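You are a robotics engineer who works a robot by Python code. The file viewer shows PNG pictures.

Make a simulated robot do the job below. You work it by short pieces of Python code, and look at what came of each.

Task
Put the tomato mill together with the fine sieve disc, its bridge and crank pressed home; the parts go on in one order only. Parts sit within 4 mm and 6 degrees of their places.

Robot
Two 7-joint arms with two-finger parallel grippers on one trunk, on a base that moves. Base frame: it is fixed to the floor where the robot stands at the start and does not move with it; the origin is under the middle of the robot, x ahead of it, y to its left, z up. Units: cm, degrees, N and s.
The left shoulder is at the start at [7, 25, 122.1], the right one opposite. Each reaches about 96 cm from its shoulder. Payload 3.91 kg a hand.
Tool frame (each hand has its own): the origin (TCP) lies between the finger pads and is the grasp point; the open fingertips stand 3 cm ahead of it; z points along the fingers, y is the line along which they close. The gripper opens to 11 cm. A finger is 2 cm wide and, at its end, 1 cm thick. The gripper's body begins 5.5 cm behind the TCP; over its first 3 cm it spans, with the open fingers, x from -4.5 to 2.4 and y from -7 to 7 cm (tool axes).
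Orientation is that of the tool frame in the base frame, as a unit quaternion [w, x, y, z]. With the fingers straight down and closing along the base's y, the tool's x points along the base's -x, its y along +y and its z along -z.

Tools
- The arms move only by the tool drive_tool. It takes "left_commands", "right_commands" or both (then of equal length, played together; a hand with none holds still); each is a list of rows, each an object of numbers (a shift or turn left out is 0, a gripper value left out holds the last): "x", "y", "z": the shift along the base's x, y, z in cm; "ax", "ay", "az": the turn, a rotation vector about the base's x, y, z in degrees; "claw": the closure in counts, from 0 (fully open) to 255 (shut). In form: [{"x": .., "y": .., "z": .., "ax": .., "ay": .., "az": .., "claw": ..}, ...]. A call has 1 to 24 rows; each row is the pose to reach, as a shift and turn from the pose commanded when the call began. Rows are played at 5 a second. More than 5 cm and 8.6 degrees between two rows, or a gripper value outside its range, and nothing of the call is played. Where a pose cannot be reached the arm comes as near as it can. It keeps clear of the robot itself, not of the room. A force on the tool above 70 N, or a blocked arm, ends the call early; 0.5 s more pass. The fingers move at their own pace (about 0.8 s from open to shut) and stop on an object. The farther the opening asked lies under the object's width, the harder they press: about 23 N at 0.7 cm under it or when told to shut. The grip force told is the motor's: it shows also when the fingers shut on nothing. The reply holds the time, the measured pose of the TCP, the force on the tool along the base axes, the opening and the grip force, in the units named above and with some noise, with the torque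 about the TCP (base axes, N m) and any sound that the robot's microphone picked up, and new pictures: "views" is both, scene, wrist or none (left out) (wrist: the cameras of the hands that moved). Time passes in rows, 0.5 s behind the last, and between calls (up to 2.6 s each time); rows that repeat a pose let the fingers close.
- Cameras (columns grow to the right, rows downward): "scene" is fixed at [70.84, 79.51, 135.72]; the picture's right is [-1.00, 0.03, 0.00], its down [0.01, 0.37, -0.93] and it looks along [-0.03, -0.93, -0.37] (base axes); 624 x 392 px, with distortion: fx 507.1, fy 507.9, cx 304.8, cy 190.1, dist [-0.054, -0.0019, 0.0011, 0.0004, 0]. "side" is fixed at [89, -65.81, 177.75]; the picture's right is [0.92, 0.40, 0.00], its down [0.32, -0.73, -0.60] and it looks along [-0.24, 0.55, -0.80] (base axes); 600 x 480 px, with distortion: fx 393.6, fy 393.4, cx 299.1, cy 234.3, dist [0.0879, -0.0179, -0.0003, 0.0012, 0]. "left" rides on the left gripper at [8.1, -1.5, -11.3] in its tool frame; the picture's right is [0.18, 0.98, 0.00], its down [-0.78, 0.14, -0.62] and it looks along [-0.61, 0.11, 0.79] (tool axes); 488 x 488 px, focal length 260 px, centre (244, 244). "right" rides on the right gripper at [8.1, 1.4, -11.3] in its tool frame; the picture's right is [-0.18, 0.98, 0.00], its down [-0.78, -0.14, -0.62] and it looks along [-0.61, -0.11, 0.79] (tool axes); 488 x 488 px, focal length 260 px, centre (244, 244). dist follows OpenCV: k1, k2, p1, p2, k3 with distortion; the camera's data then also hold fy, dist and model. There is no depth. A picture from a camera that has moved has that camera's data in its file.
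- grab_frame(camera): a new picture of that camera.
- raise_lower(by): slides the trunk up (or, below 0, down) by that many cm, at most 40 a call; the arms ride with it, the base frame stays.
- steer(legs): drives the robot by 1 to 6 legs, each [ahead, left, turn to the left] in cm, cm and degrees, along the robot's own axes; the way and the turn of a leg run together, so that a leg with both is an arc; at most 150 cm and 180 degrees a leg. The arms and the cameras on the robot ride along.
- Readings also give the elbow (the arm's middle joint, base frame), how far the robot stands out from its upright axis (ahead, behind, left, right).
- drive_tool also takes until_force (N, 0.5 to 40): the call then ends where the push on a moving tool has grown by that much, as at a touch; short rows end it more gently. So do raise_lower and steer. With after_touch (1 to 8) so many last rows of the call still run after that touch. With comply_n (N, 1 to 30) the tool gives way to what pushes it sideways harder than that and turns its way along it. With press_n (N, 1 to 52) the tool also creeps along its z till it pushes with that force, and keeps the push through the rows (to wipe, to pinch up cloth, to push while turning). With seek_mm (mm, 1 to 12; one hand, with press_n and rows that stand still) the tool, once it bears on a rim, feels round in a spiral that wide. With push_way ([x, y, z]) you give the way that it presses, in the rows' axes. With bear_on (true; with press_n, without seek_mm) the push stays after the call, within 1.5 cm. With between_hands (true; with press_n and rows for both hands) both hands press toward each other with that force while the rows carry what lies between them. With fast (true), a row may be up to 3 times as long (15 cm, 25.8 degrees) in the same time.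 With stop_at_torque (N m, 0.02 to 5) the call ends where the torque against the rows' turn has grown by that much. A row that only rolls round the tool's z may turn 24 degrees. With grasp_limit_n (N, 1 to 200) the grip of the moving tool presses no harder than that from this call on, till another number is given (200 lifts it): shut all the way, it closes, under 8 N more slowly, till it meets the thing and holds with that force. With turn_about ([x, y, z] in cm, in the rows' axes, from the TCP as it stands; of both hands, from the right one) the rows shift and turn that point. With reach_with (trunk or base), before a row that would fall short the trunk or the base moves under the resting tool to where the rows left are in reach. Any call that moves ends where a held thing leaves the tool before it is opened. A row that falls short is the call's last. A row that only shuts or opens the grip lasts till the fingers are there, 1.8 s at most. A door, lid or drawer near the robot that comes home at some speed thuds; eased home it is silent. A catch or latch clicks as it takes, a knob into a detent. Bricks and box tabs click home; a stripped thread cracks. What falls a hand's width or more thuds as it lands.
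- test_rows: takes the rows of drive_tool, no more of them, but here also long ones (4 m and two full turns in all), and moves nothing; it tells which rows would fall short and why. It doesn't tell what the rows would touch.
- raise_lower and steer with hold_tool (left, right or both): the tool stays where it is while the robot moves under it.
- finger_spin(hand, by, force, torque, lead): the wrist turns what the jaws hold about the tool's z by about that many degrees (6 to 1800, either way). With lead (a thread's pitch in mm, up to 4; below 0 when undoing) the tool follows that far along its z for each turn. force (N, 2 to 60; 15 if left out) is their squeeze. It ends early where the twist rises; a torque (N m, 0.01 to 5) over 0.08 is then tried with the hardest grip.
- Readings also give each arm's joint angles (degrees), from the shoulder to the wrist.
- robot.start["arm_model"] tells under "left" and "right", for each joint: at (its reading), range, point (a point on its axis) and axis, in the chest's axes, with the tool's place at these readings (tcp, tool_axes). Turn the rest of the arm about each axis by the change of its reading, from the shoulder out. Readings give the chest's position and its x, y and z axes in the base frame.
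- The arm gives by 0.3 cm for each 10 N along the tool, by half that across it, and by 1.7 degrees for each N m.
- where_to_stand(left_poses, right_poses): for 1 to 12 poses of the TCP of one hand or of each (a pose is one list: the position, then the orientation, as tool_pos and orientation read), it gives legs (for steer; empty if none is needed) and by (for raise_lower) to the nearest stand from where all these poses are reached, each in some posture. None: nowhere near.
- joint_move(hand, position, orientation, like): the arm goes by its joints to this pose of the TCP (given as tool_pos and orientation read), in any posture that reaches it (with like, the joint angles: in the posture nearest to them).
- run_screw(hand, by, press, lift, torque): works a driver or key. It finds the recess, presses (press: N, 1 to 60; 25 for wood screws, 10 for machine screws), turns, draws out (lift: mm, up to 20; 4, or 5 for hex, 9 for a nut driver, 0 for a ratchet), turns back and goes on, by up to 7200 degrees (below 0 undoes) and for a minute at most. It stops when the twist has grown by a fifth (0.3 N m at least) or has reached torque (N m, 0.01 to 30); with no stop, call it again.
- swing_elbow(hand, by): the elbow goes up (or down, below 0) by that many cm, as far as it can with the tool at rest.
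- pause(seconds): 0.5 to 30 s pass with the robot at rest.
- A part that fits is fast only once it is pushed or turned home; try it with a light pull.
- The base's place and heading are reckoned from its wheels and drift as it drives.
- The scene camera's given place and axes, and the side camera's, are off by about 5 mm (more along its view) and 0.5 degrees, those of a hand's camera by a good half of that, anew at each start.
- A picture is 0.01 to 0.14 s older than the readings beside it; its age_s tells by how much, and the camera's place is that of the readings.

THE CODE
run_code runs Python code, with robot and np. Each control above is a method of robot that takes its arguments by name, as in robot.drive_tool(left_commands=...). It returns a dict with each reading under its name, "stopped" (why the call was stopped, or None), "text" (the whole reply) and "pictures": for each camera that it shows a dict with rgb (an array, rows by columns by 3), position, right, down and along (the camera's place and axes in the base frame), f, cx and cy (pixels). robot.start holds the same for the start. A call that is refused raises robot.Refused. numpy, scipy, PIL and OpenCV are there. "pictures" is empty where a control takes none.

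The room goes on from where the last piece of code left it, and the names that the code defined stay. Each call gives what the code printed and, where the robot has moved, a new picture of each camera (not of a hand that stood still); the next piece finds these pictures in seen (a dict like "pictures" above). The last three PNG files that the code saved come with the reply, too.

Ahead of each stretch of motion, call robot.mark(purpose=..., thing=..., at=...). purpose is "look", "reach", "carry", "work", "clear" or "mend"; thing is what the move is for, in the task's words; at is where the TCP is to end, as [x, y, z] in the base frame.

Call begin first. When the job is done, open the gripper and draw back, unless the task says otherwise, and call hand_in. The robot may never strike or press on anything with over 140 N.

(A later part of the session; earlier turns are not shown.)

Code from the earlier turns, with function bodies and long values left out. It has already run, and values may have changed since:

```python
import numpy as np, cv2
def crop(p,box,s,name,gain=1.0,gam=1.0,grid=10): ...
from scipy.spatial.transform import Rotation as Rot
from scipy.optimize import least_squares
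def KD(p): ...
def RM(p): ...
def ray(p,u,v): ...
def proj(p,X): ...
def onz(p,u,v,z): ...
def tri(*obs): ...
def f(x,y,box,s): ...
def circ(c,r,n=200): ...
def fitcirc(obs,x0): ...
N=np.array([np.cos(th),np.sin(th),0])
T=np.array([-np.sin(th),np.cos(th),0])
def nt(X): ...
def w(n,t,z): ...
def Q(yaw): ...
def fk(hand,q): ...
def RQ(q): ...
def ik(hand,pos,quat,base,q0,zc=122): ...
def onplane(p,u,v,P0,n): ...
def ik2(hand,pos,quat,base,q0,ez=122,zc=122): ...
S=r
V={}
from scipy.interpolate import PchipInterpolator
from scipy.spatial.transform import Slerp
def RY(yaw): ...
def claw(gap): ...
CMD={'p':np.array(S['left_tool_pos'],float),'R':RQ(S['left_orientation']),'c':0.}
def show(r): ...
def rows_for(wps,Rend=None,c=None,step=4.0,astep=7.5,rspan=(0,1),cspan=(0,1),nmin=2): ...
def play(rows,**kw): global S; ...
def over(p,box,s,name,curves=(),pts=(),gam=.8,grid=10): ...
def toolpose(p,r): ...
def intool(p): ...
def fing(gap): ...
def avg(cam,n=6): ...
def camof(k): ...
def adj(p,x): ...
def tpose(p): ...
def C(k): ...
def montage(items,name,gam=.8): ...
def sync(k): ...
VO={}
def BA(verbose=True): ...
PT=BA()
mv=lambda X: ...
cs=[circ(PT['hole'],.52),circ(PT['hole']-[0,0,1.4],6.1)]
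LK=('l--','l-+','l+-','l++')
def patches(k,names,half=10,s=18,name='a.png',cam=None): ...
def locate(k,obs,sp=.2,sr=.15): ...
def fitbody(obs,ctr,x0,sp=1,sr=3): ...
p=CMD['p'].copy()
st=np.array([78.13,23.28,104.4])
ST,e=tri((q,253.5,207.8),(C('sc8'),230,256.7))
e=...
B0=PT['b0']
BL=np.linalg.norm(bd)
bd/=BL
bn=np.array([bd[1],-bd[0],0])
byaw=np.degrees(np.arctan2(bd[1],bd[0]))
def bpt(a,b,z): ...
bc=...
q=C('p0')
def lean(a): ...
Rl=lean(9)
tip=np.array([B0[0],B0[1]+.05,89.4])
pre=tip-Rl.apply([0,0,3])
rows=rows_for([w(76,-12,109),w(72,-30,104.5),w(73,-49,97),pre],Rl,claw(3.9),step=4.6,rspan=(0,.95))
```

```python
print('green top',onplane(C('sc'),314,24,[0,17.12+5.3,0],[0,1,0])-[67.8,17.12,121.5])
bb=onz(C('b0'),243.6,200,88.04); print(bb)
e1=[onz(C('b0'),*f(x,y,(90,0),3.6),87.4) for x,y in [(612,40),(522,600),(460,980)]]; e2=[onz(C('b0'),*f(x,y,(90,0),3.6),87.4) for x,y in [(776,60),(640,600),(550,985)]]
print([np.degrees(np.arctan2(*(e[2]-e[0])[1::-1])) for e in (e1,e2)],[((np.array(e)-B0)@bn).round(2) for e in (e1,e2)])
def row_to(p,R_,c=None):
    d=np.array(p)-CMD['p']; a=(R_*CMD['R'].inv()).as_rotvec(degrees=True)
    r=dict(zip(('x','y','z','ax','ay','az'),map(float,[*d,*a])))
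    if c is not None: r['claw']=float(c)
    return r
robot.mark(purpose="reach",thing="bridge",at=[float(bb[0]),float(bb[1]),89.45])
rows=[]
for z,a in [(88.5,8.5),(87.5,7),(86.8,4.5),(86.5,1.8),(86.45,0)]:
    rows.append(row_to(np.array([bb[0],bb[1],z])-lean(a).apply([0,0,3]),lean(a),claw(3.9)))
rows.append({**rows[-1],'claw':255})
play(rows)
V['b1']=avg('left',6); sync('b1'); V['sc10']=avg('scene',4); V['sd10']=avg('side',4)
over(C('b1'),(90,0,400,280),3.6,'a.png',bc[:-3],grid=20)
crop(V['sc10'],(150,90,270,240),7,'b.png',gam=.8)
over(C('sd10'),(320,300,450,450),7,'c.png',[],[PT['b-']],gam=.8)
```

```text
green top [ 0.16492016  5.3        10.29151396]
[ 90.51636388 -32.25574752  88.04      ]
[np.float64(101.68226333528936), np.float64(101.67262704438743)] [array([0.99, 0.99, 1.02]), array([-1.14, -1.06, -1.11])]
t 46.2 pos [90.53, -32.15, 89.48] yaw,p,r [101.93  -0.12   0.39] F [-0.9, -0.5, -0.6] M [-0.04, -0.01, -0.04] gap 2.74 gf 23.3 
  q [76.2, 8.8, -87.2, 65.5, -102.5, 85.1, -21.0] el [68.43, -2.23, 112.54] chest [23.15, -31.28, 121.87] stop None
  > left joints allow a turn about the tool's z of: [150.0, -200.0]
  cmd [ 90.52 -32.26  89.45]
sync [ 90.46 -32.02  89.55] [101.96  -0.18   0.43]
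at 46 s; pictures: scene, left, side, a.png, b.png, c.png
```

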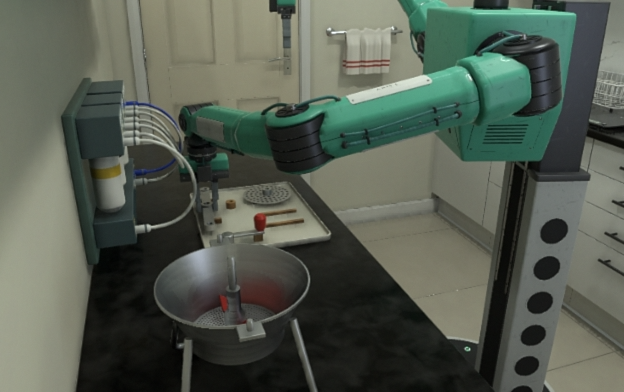

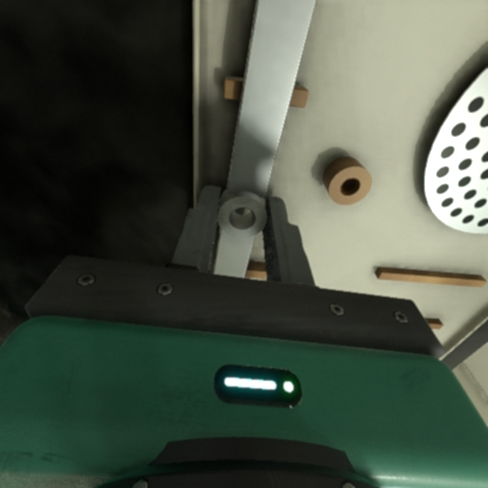

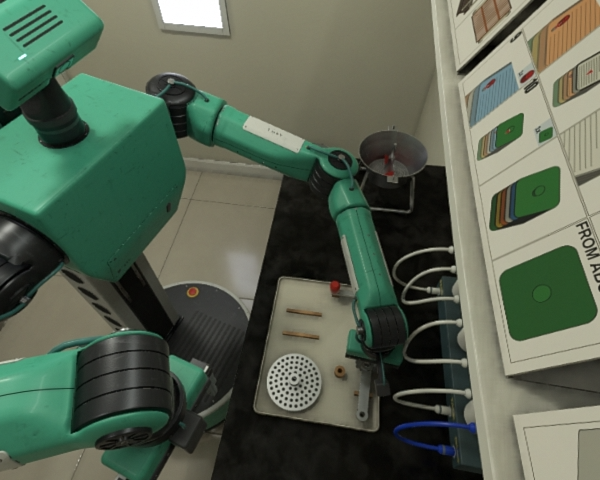

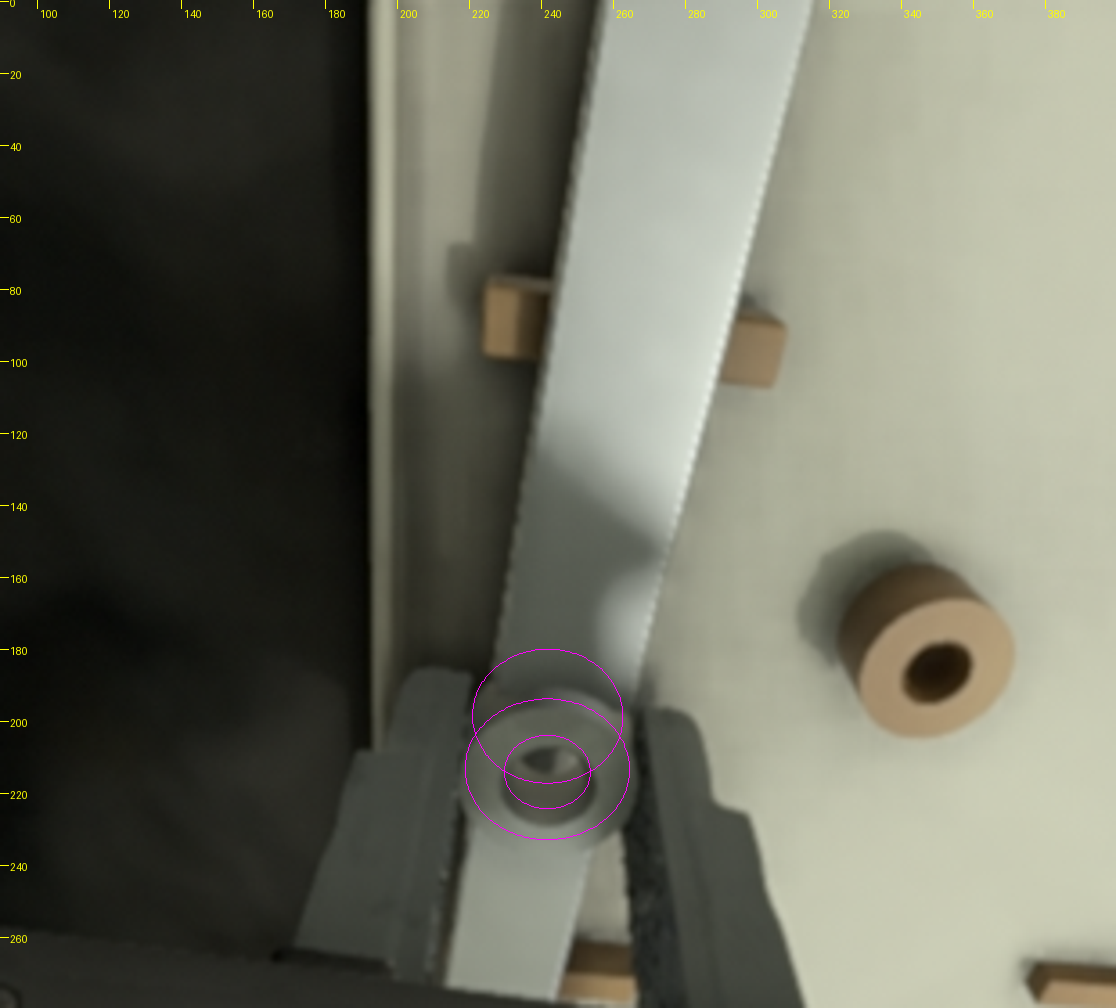

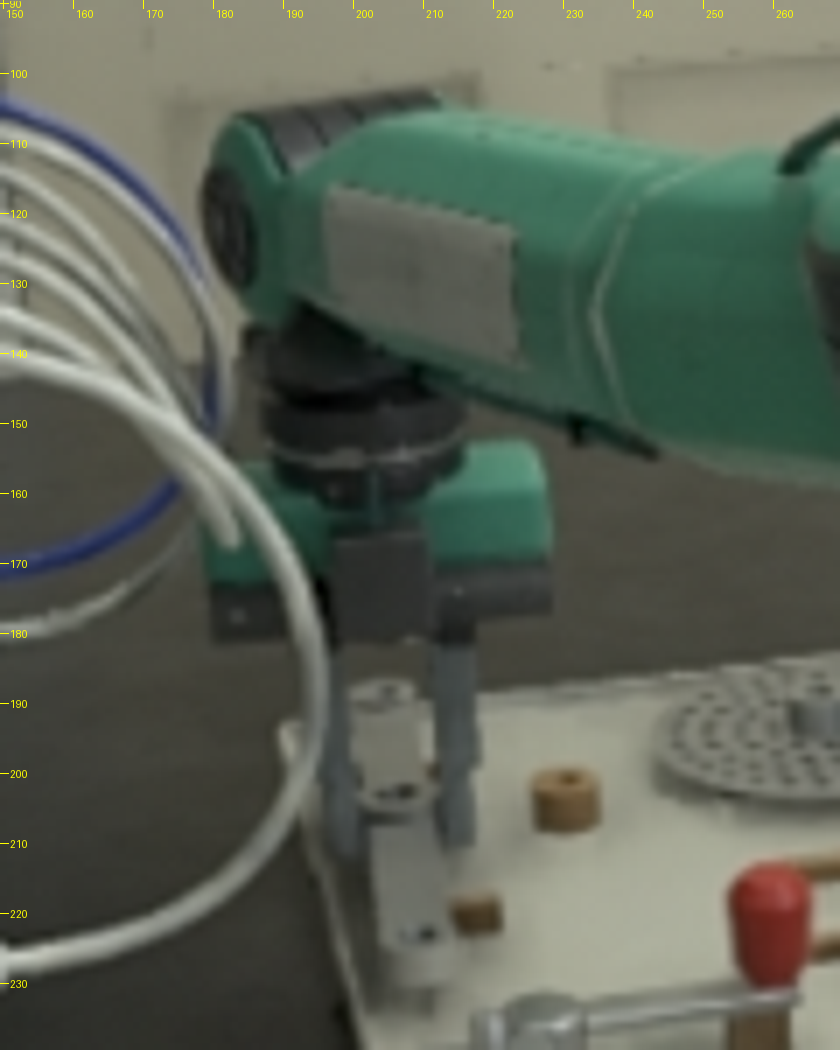

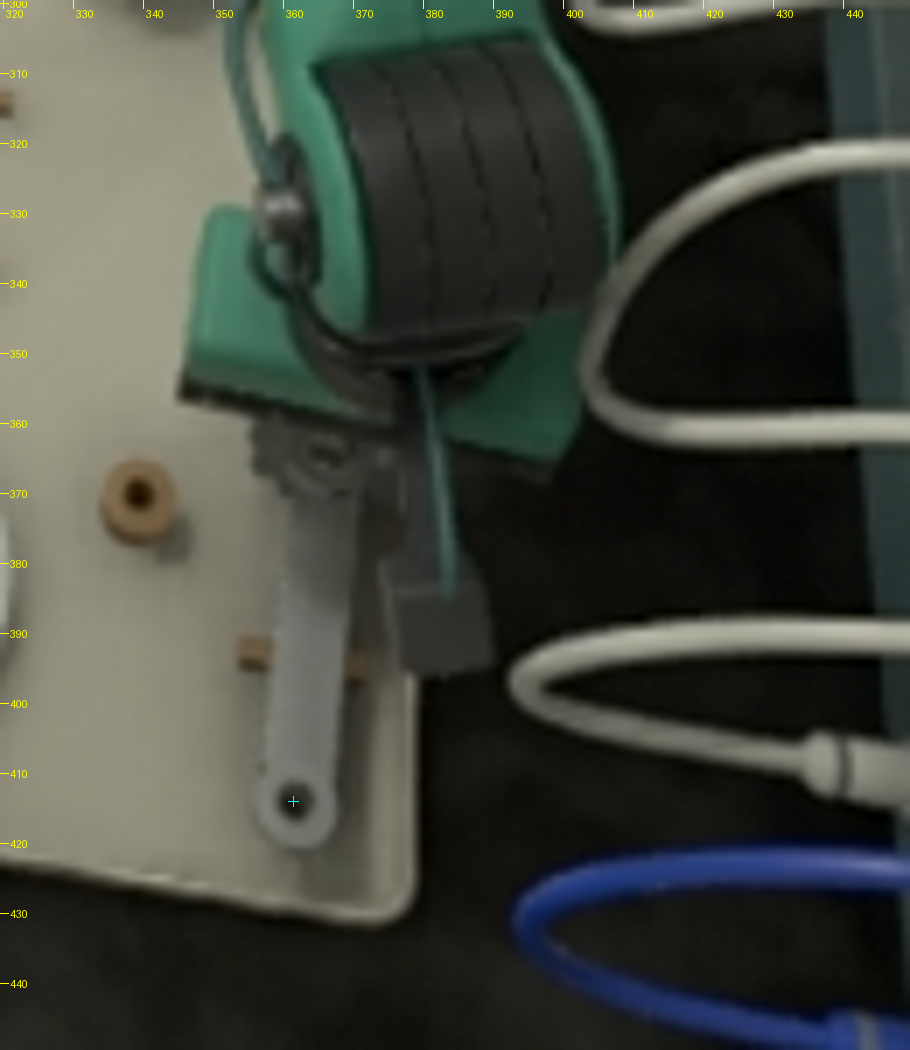

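```python
p=CMD['p'].copy(); Rg=CMD['R']
d=PT['p+']-PT['p-']; d2=PT['l+-']+PT['l++']-PT['l--']-PT['l-+']; myaw=(np.degrees(np.arctan2(d[1],d[0]))+np.degrees(np.arctan2(d2[1],d2[0])))/2; print(myaw)
Re=RY(myaw+0.2)
first=[p-0.2*N+[0,0,.35],p-1.2*N+[0,0,.9],p-2.6*N+[0,0,2.8]]
pts=np.array([first[-1],w(74.3,-54,97),w(73.5,-40,105),w(75,-24,109),w(80,-8,109.6),[78.2,23.25,108.8]])
dd=np.r_[0,np.cumsum(np.linalg.norm(np.diff(pts,axis=0),axis=1))]; fn=PchipInterpolator(dd,pts)
stp=np.array([3.2]+[4.4]*13+[3.6,2.6,1.6,.8]); ss=np.cumsum(stp)/stp.sum()*dd[-1]; print(dd[-1],stp.sum())
sl=Slerp([0,1],Rot.concatenate([Rg,Re]))
rows=[row_to(x,Rg) for x in first]+[row_to(fn(s),sl(min(1,s/dd[-1]))) for s in ss]
print(len(rows),robot.test_rows(left_commands=rows)['text'])
robot.mark(purpose="carry",thing="bridge",at=[78.15,23.27,104.4])
play(rows)
V['b2']=avg('left',6); sync('b2'); V['sc11']=avg('scene',6); V['sd11']=avg('side',6)
p0,R0=tpose(V['b2']); p1,R1=tpose(V['b1'])
mvc=lambda c:np.array([mv(x) for x in c])
MM=np.mean([PT[k] for k in LK],0)
mill=[circ(MM,9.45),circ(MM,9.7),circ(ST,.4)]
over(C('b2'),(60,0,430,280),3.2,'a.png',[mvc(c) for c in bc[:2]]+mill,[PT[k] for k in LK+('p-','p+')],grid=20)
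over(C('sc11'),(185,195,285,345),7,'b.png',[mvc(c) for c in bc[:-3]],[PT[k] for k in LK+('p-','p+')])
over(C('sd11'),(355,100,435,190),11,'c.png',[mvc(c) for c in bc[:-3]],[PT[k] for k in LK+('p-','p+')])
```

```text
105.94980252661655
63.80487903059449 68.99999999999999
21 every row is in reach
t 51.4 pos [78.26, 23.29, 108.7] yaw,p,r [ 1.0594e+02 -5.0000e-02 -2.5000e-01] F [0.3, 0.9, -0.8] M [0.0, 0.03, 0.02] gap 2.74 gf 23.8 
  q [84.1, 74.6, -73.8, 91.8, -91.6, 100.2, -57.1] el [42.64, 31.99, 121.22] chest [23.11, -31.05, 122.0] stop None
  > left joints allow a turn about the tool's z of: [110.0, -220.0]
  cmd [ 78.2   23.25 108.8 ]
sync [ 78.28  23.25 108.79] [ 1.0585e+02  3.0000e-02 -3.4000e-01]
at 51 s; pictures: scene, left, side, a.png, b.png, c.png
```

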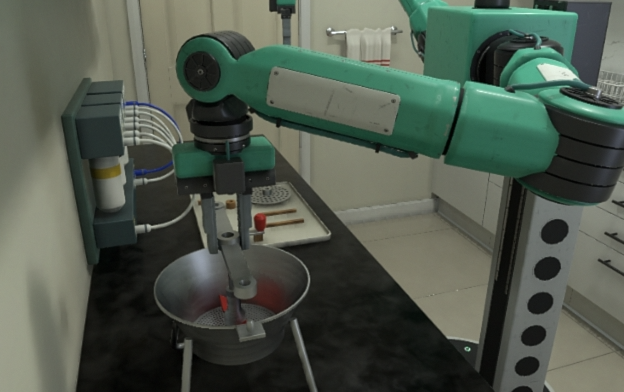

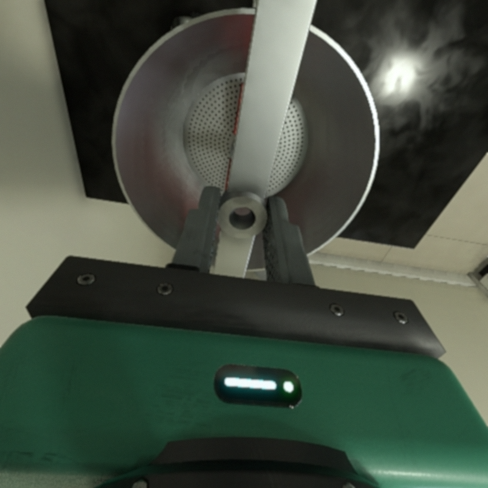

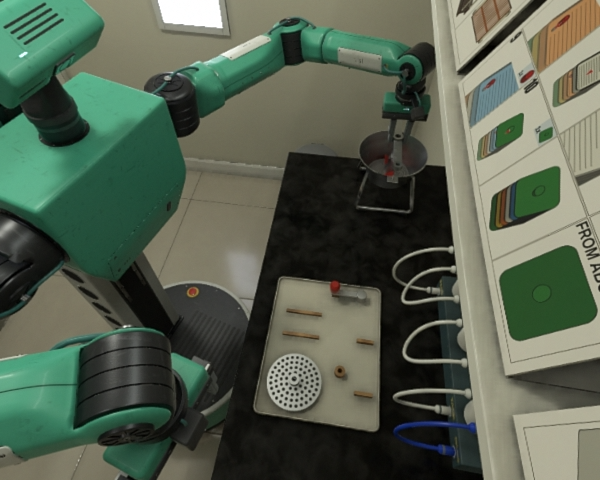

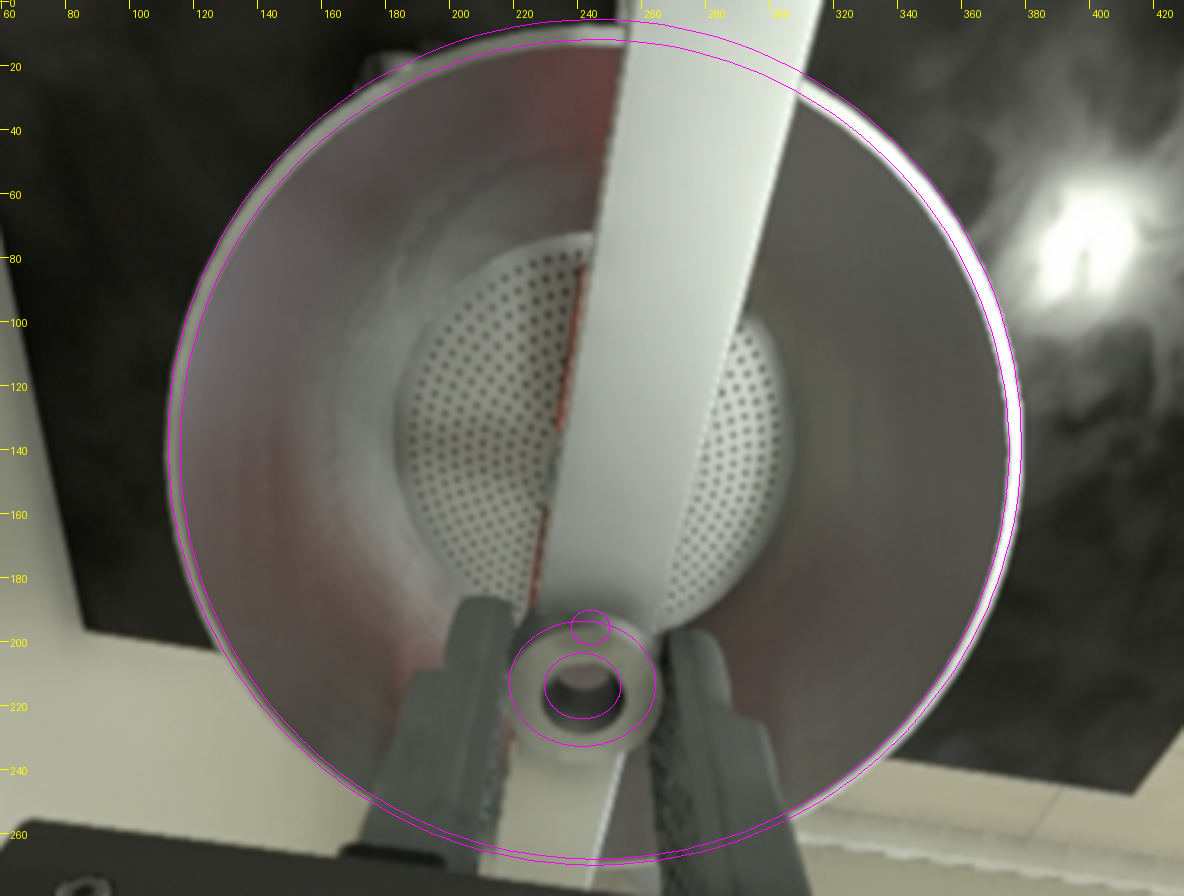

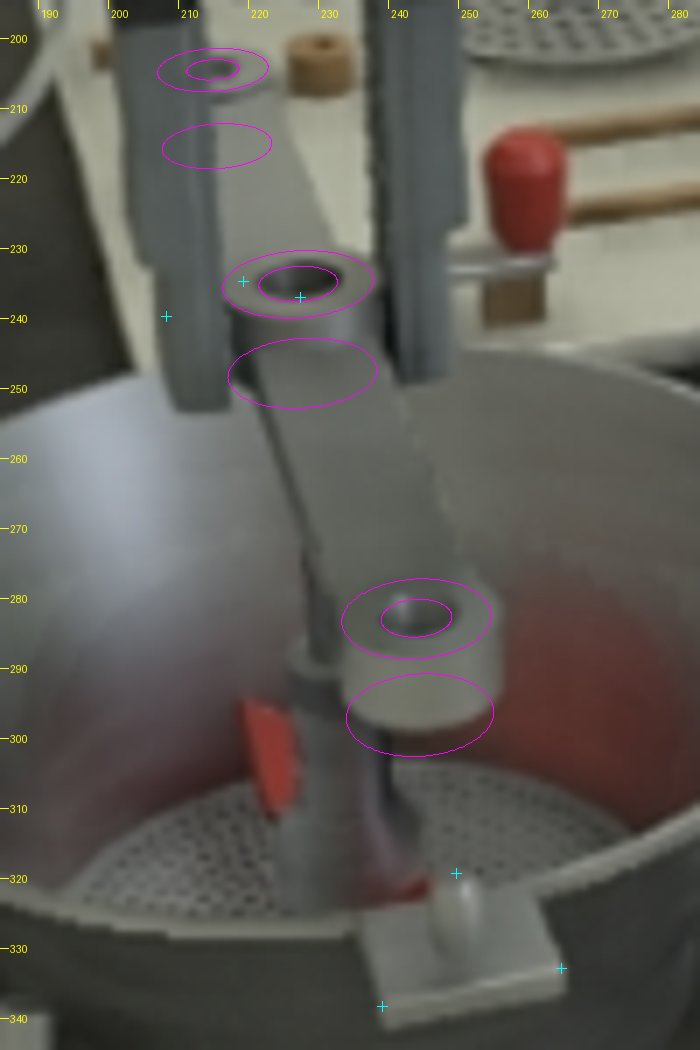

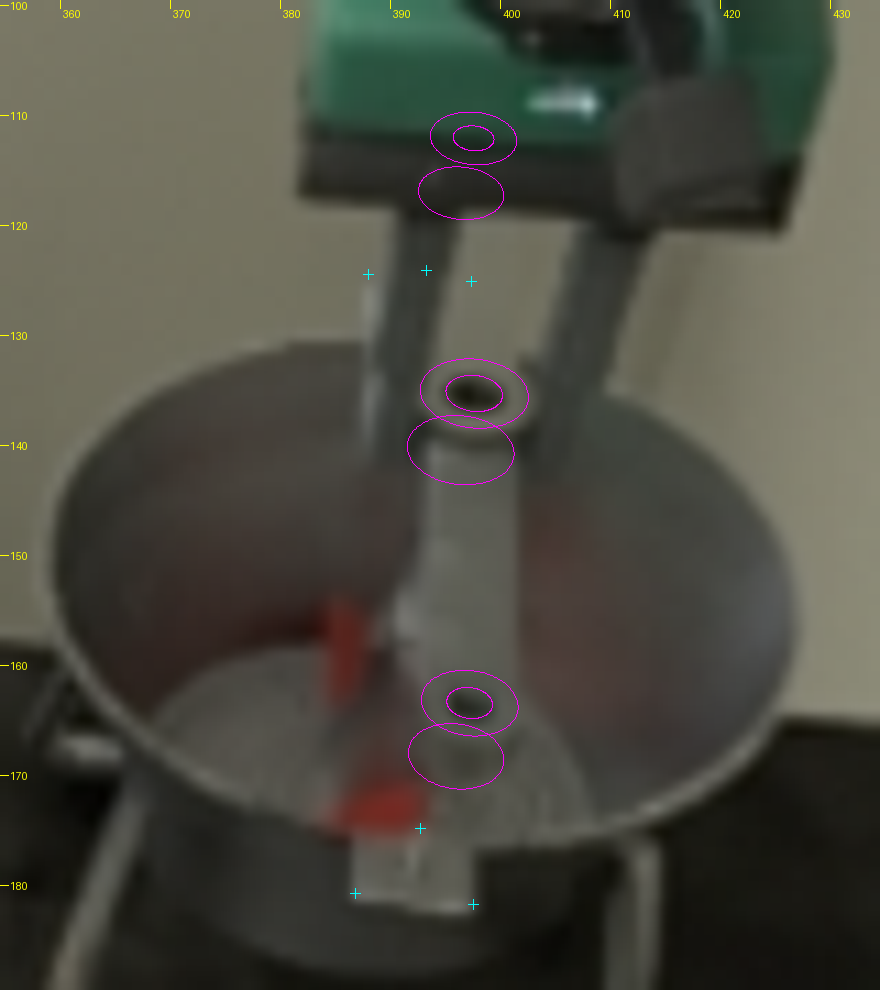

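```python
from scipy.ndimage import map_coordinates
def locate_rim(k,angs,sp=.2,sr=.15):
    q=C(k); g=V[k]['flt'].mean(2); obs=[]
    for a in angs:
        u=np.array([np.cos(a),np.sin(a),0]); rs=np.linspace(9.0,10.2,121); uv=proj(q,MM+rs[:,None]*u)
        if uv.min()<2 or uv[:,0].max()>485 or uv[:,1].max()>255: continue
        pr=map_coordinates(g,[uv[:,1],uv[:,0]],order=3); gr=np.gradient(pr)
        i=25+gr[25:65].argmax(); 
        if gr[i]>0.8: obs.append((a,rs[i],gr[i]))
    o=np.array(obs); Am=np.c_[np.ones(len(o)),np.cos(o[:,0]),np.sin(o[:,0])]
    s=least_squares(lambda x:Am@x-o[:,1],[9.4,0,0],loss='cauchy',f_scale=.02)
    print(k,'n',len(o),'r,dx,dy',s.x.round(3),'med res',np.median(abs(s.fun)).round(3)); return s.x
an=np.radians(np.arange(0,360,3.))
for k in ('d2','d4','p2','p4'): locate_rim(k,an)
xr=locate_rim('b2',an); print(MM,VO)
q=C('b2'); q['position']=q['position']-[xr[1],xr[2],0]
x,Tb=fitbody([(q,'b0',(242,217.5)),(C('sc11'),'b+',(244.4,282.3)),(C('sc11'),'b0',(227.4,234.5)),(C('sd11'),'b-',(397.3,163.4)),(C('sd11'),'b0',(397.6,135.4))],B0,np.r_[78.3,23.1,107.3,0,0,4])
for a,b in (('b-',PT['p-']),('b0',ST),('b+',PT['p+'])): print(a,Tb(PT[a]).round(2),b.round(2),(b-Tb(PT[a])).round(2))
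montage([(V['b2'],(215,190,270,245),10),(V['sc11'],(228,270,262,304),16),(V['sc11'],(212,222,244,254),14)],'a.png')
```

```text
d2 n 51 r,dx,dy [9.449 0.033 0.104] med res 0.004
d4 n 81 r,dx,dy [9.483 0.018 0.101] med res 0.007
p2 n 73 r,dx,dy [9.463 0.055 0.112] med res 0.008
p4 n 85 r,dx,dy [9.467 0.079 0.081] med res 0.007
b2 n 80 r,dx,dy [ 9.493 -0.019  0.109] med res 0.009
[ 78.10739669  23.3147407  101.25129792] {'d0': array([ 0.01559011,  0.04695199, -0.01998718]), 'd1': array([-0.01091995,  0.05274713,  0.00745804]), 'd2': array([-0.06842976, -0.06344839,  0.08435215]), 'd4': array([ 0.01847546, -0.02733449,  0.01471635]), 'm0': array([ 0.05055967,  0.06714703, -0.0450748 ]), 'p0': array([-0.01875908, -0.0680526 , -0.03327043])}
body [ 7.8370e+01  2.3030e+01  1.0736e+02  2.0000e-02 -9.6000e-01  3.7600e+00] res [-0.3 -0.2  0.2 -0.1  0.1  0.1 -0.5 -0.3 -0.1 -0.5]
b- [ 81.19  12.75 107.07] [ 80.93  13.16 102.41] [-0.26  0.42 -4.66]
b0 [ 78.37  23.03 107.36] [ 78.18  23.24 104.4 ] [-0.19  0.21 -2.96]
b+ [ 75.5   33.19 106.94] [ 75.15  33.42 102.47] [-0.35  0.23 -4.47]
at 51 s; pictures: a.png
```

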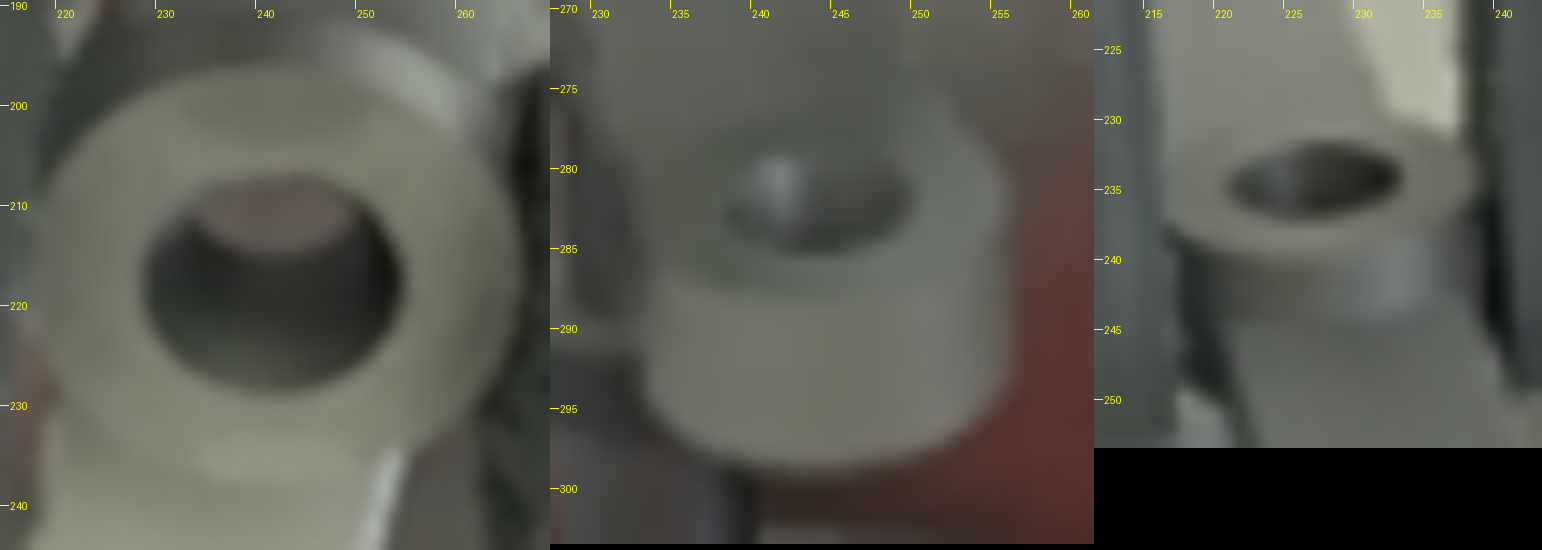

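```python
p=CMD['p'].copy(); Rn=Rot.from_rotvec([0,0,.3],degrees=True)*CMD['R']
robot.mark(purpose="carry",thing="bridge",at=[78.03,23.5,104.4])
rows=[row_to(p+[-.24,.25,z],Rn) for z in (-.3,-.7,-1.3,-1.9,-2.4,-2.8)]
play(rows,until_force=3)
V['b3']=avg('left',6); sync('b3'); V['sc12']=avg('scene',6); V['sd12']=avg('side',6)
p0,R0=tpose(V['b3']); p1,R1=tpose(V['b2'])
bc2=[circ(B0,1.4),circ(B0,.73)]+[circ(PT[n]-[0,0,dz],r) for n in('b-','b+') for dz,r in((0,1.2),(0,.56),(1.2,1.2))]
bw=[mvc([Tb(x) for x in c]) for c in bc2]
xr=locate_rim('b3',an)
over(C('b3'),(190,0,340,260),4,'a.png',bw[:2]+mill,[PT[k] for k in LK+('p-','p+')],grid=20)
montage([(C('sc12'),(228,290,270,345),14,bw,[PT['p+']]),(C('sc12'),(205,212,250,275),12,bw,[ST])],'b.png')
over(C('sd12'),(375,125,420,190),15,'c.png',bw,[PT[k] for k in LK+('p-','p+')])
```

```text
t 53.2 pos [77.89, 23.39, 106.11] yaw,p,r [ 1.0626e+02 -5.0000e-02 -2.5000e-01] F [1.1, 0.8, -1.7] M [-0.01, 0.0, -0.01] gap 2.74 gf 22.7 
  q [81.4, 75.6, -74.6, 92.7, -92.1, 96.8, -56.7] el [41.52, 32.17, 120.79] chest [23.11, -31.05, 122.0] stop None
  > left joints allow a turn about the tool's z of: [110.0, -220.0]
  cmd [ 78.04  23.5  105.99]
sync [ 77.83  23.5  105.99] [ 1.064e+02  9.000e-02 -2.000e-01]
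b3 n 66 r,dx,dy [ 9.463 -0.146  0.154] med res 0.007
at 53 s; pictures: scene, left, side, a.png, b.png, c.png
```

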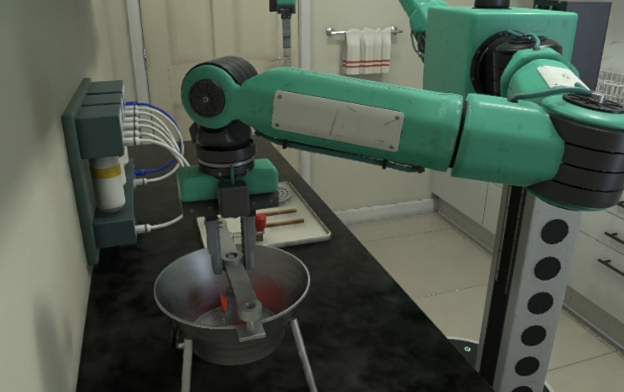

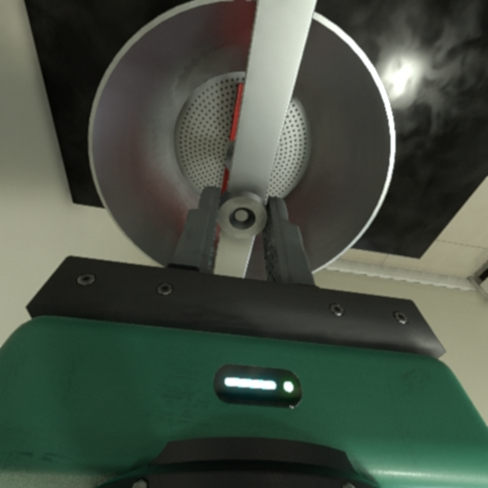

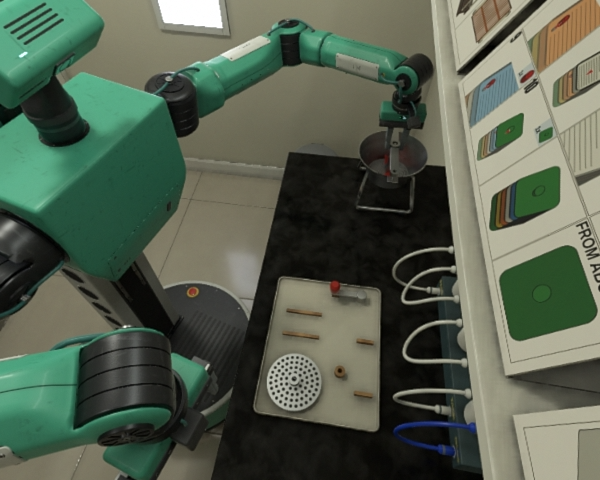

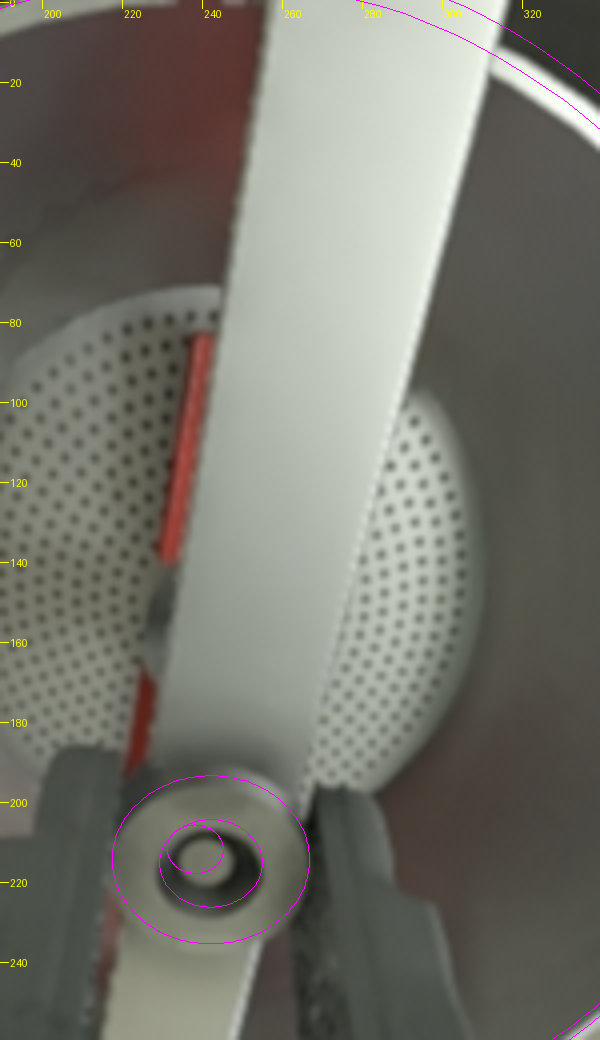

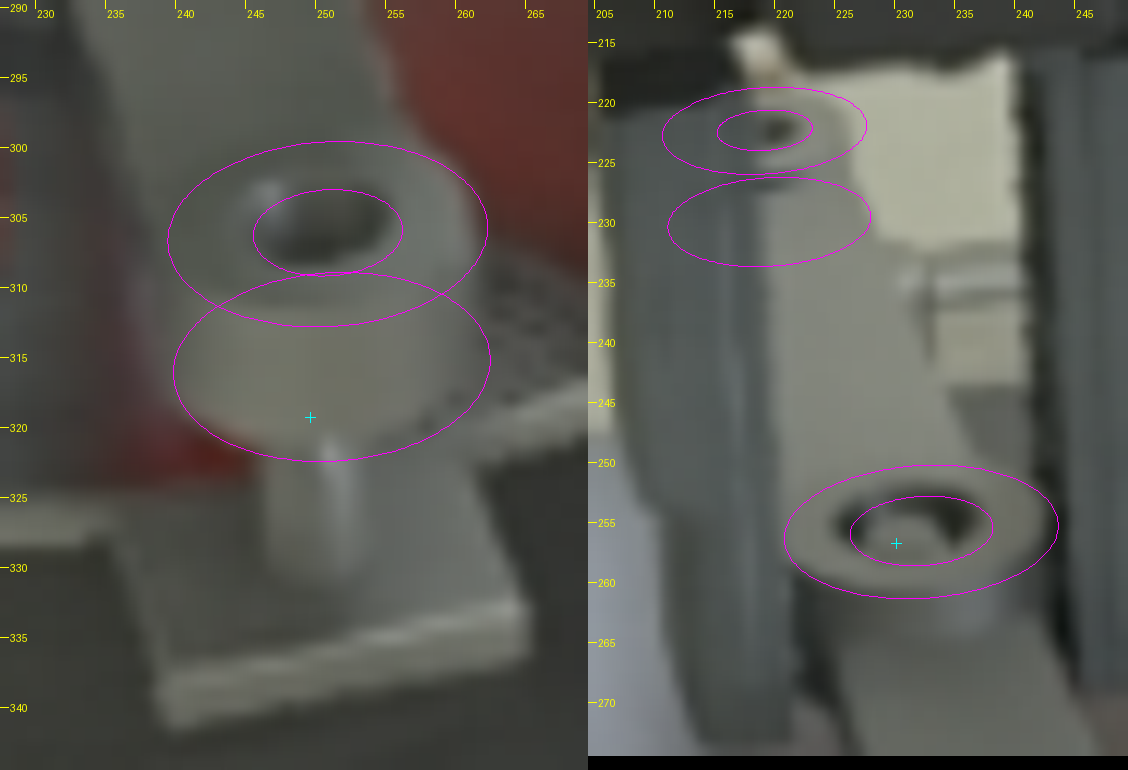

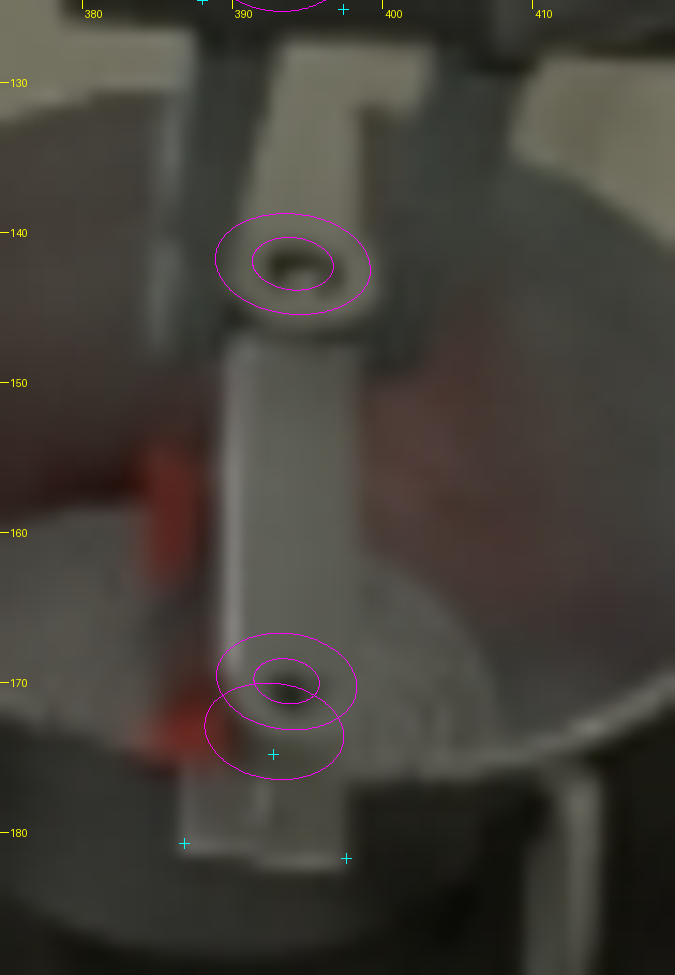

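```python
q=C('b3'); q['position']=q['position']-[xr[1],xr[2]-.05,0]
x,Tb=fitbody([(q,'b0',(241.7,217.7)),(C('sc12'),'b+',(250.2,305.2)),(C('sc12'),'b0',(231.1,255)),(C('sc12'),'b-',(218.3,222.3)),(C('sd12'),'b-',(393.9,170.5)),(C('sd12'),'b0',(394.5,142.6))],B0,np.r_[78.1,23.2,104.5,0,0,4])
for a,b in (('b-',PT['p-']),('b0',ST),('b+',PT['p+'])): d=b-Tb(PT[a]); print(a,Tb(PT[a]).round(2),b.round(2),d.round(2),'n,t',round(d@N,2),round(d@T,2))
```

```text
body [ 7.8040e+01  2.3260e+01  1.0462e+02 -1.0000e-01  5.8000e-01  4.4500e+00] res [ 0.1 -0.2 -0.2 -0.1  0.2  0.3 -0.1  0.1  0.2 -0.4 -0.  -0.5]
b- [ 80.97  13.01 104.29] [ 80.93  13.16 102.41] [-0.05  0.15 -1.88] n,t -0.0 0.16
b0 [ 78.04  23.26 104.62] [ 78.18  23.24 104.4 ] [ 0.14 -0.02 -0.22] n,t 0.13 -0.05
b+ [ 75.04  33.39 104.25] [ 75.15  33.42 102.47] [ 0.11  0.03 -1.78] n,t 0.12 0.0
at 53 s; pictures: none, as the robot has not moved
```

```python
p=CMD['p'].copy()
robot.mark(purpose="work",thing="bridge",at=[77.9,23.53,104.2])
rows=[dict(x=.03,y=.03,z=z,az=-.15) for z in (-.4,-.8,-1.1,-1.4,-1.7,-2.0,-2.2)]
play(rows,until_force=6)
V['b4']=avg('left',4); sync('b4'); V['sc13']=avg('scene',6); V['sd13']=avg('side',6)
seat=[circ([*PT[n][:2],z],r) for n in('p-','p+') for z,r in((102.47,1.2),(102.47,.56),(101.25,1.2))]
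crop(V['b4'],(190,0,340,260),4,'a.png',grid=20,gam=.8)
montage([(C('sc13'),(228,290,270,345),14,seat,[PT['p+']]),(C('sc13'),(205,222,250,285),12,seat,[ST])],'b.png')
over(C('sd13'),(375,125,420,190),15,'c.png',seat,[PT[k] for k in LK+('p-','p+')])
```

```text
t 55.2 pos [77.95, 23.52, 104.38] yaw,p,r [ 1.0635e+02 -1.6000e-01 -2.0000e-02] F [-0.5, 0.9, -1.7] M [0.01, 0.0, 0.01] gap 2.74 gf 22.8 
  q [79.7, 75.5, -75.1, 92.5, -92.6, 94.9, -56.9] el [41.5, 32.27, 120.43] chest [23.1, -31.03, 122.0] stop stopped in row 7 (left hand): the force on the tool changed by as much as was asked; the commanded pose now lies on the row's line, as far along as the tool got
  > left joints allow a turn about the tool's z of: [110.0, -230.0]
  > heard: snap
  > stopped in row 7 (left hand): the force on the tool changed by as much as was asked; the commanded pose now lies on the row's line, as far along as the tool got
  cmd [ 77.95  23.52 104.38]
sync [ 78.07  23.5  104.18] [ 1.0633e+02 -2.0000e-01 -8.0000e-02]
at 55 s; pictures: scene, left, side, a.png, b.png, c.png
```

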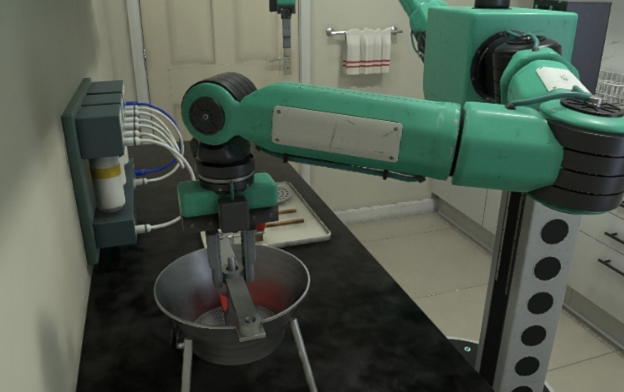

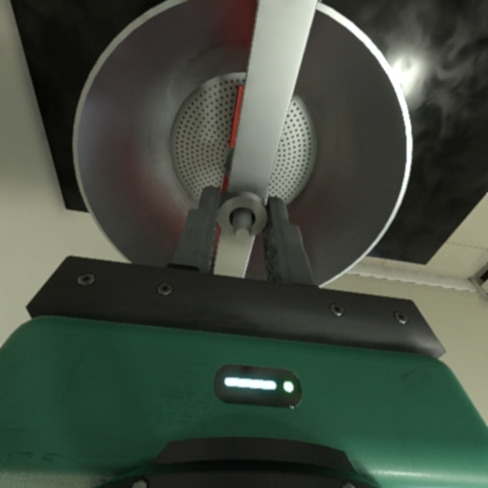

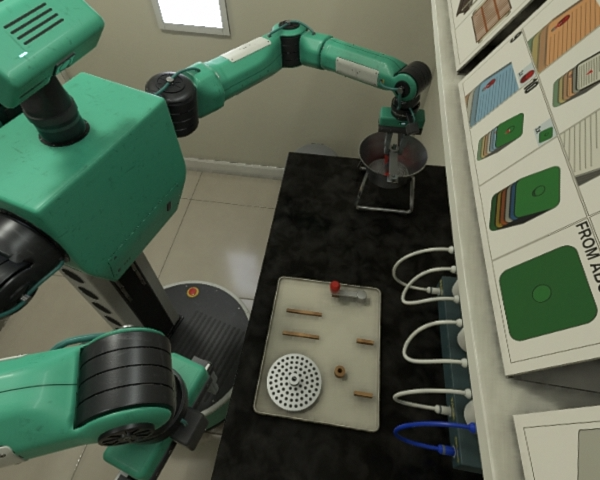

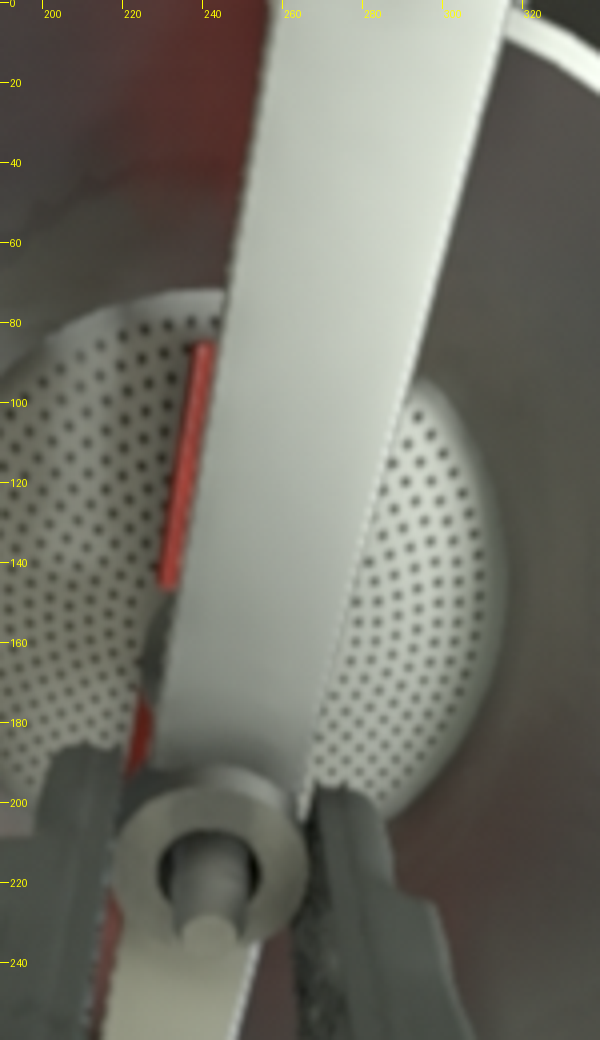

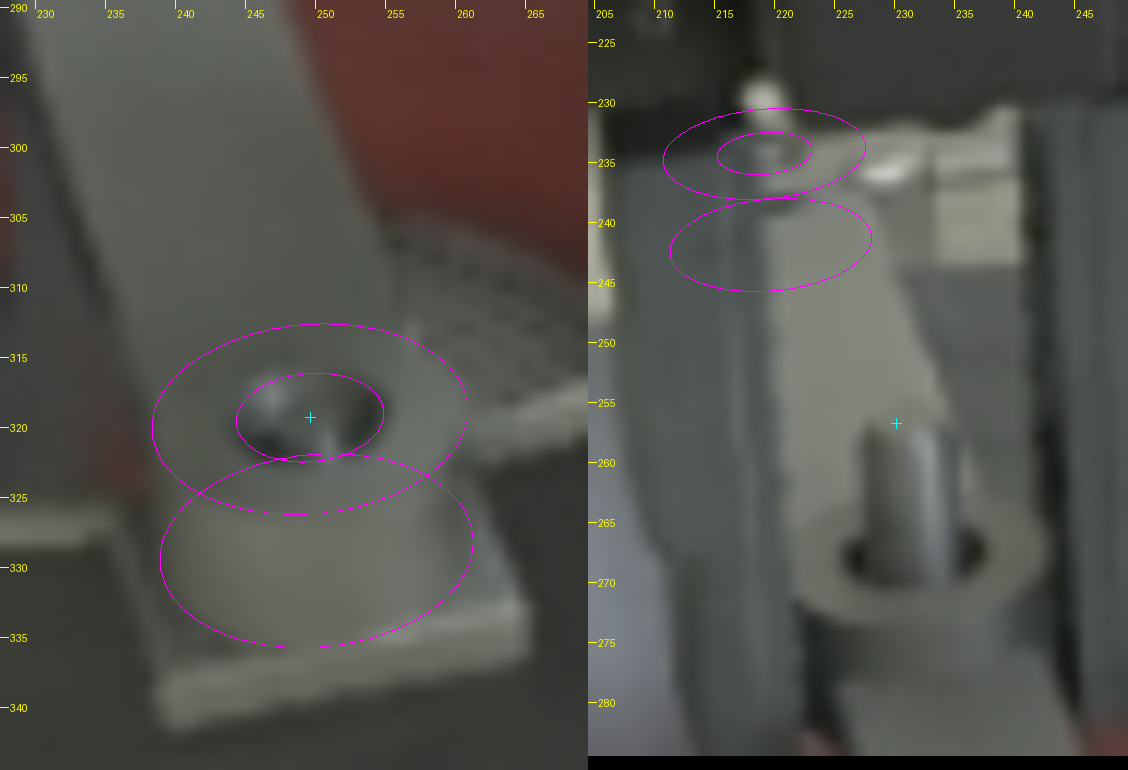

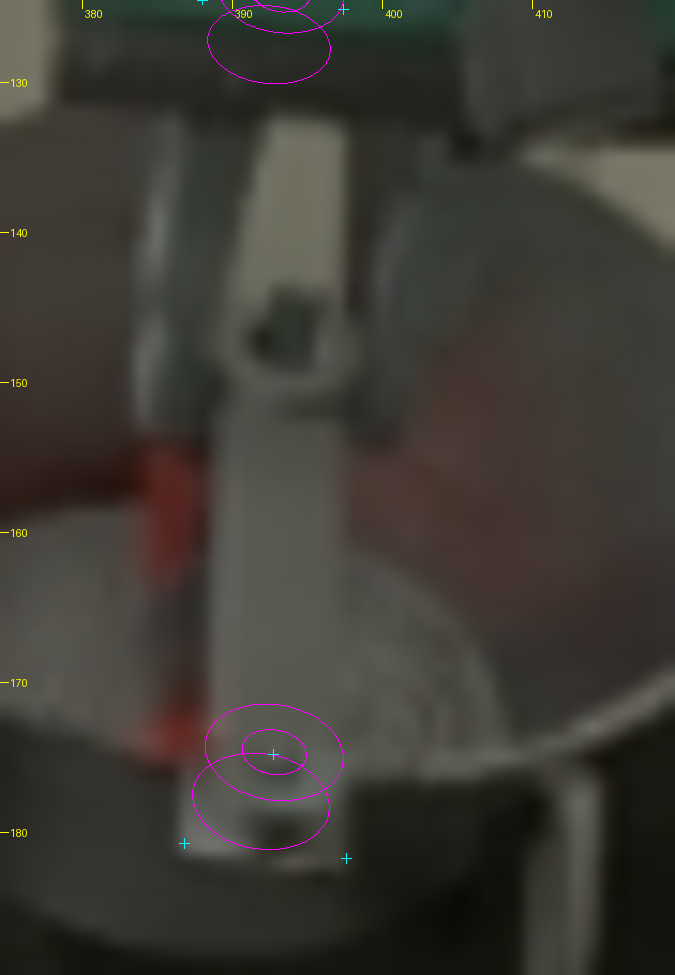

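```python
robot.mark(purpose="work",thing="bridge",at=[78.07,23.5,104.15])
play([dict(x=0,y=0,z=0)]*4,press_n=15)
V['b5']=avg('left',2); sync('b5')
print(S['text'])
```

```text
t 56.1 pos [77.94, 23.51, 104.38] yaw,p,r [106.42  -0.21  -0.28] F [-0.3, 3.1, 14.6] M [-0.01, 0.06, -0.02] gap 2.74 gf 22.9 
  q [79.4, 75.5, -75.0, 92.3, -92.8, 94.6, -57.0] el [41.92, 32.11, 120.38] chest [22.99, -31.13, 121.96] stop None
  > left_mean force: [0.06, 1.86, 11.02]
  > right_mean force: [0.21, -0.02, 0.14]
  > left joints allow a turn about the tool's z of: [110.0, -230.0]
  cmd [ 77.94  23.51 104.38]
sync [ 78.02  23.56 104.15] [106.36  -0.23  -0.31]
clock: 56.1
left_tool_pos: [77.94, 23.51, 104.38]
left_orientation: [-0.003, 0.801, -0.599, 0.0]
left_force: [-0.3, 3.1, 14.6]
left_mean force: [0.06, 1.86, 11.02]
left_moment: [-0.01, 0.06, -0.02]
left_finger_gap: 2.74
left_finger_force: 22.9
left_joint angles: [79.4, 75.5, -75.0, 92.3, -92.8, 94.6, -57.0]
left_elbow: [41.92, 32.11, 120.38]
right_tool_pos: [70.91, -62.85, 124.21]
right_orientation: [-0.001, 0.001, 1.0, 0.001]
right_force: [0.5, 0.6, 0.0]
right_mean force: [0.21, -0.02, 0.14]
right_moment: [0.04, 0.0, 0.03]
right_finger_gap: 10.98
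right_finger_force: 0.2
right_joint angles: [-20.9, 132.9, 34.1, 111.4, -50.8, 81.3, -141.0]
right_elbow: [40.82, -84.71, 147.73]
left joints allow a turn about the tool's z of: [110.0, -230.0]
trunk travel left (down, up): [-65.5, 28.5]
robot x, y, heading: [22.79, -31.06, -0.3]
stands out: [61.1, 29.0, 70.0, 62.3]
chest position: [22.99, -31.13, 121.96]
chest axes: [[1.0, -0.0035, -0.0017], [0.0035, 1.0, 0.0001], [0.0017, -0.0001, 1.0]]
at 56 s; pictures: scene, side
```

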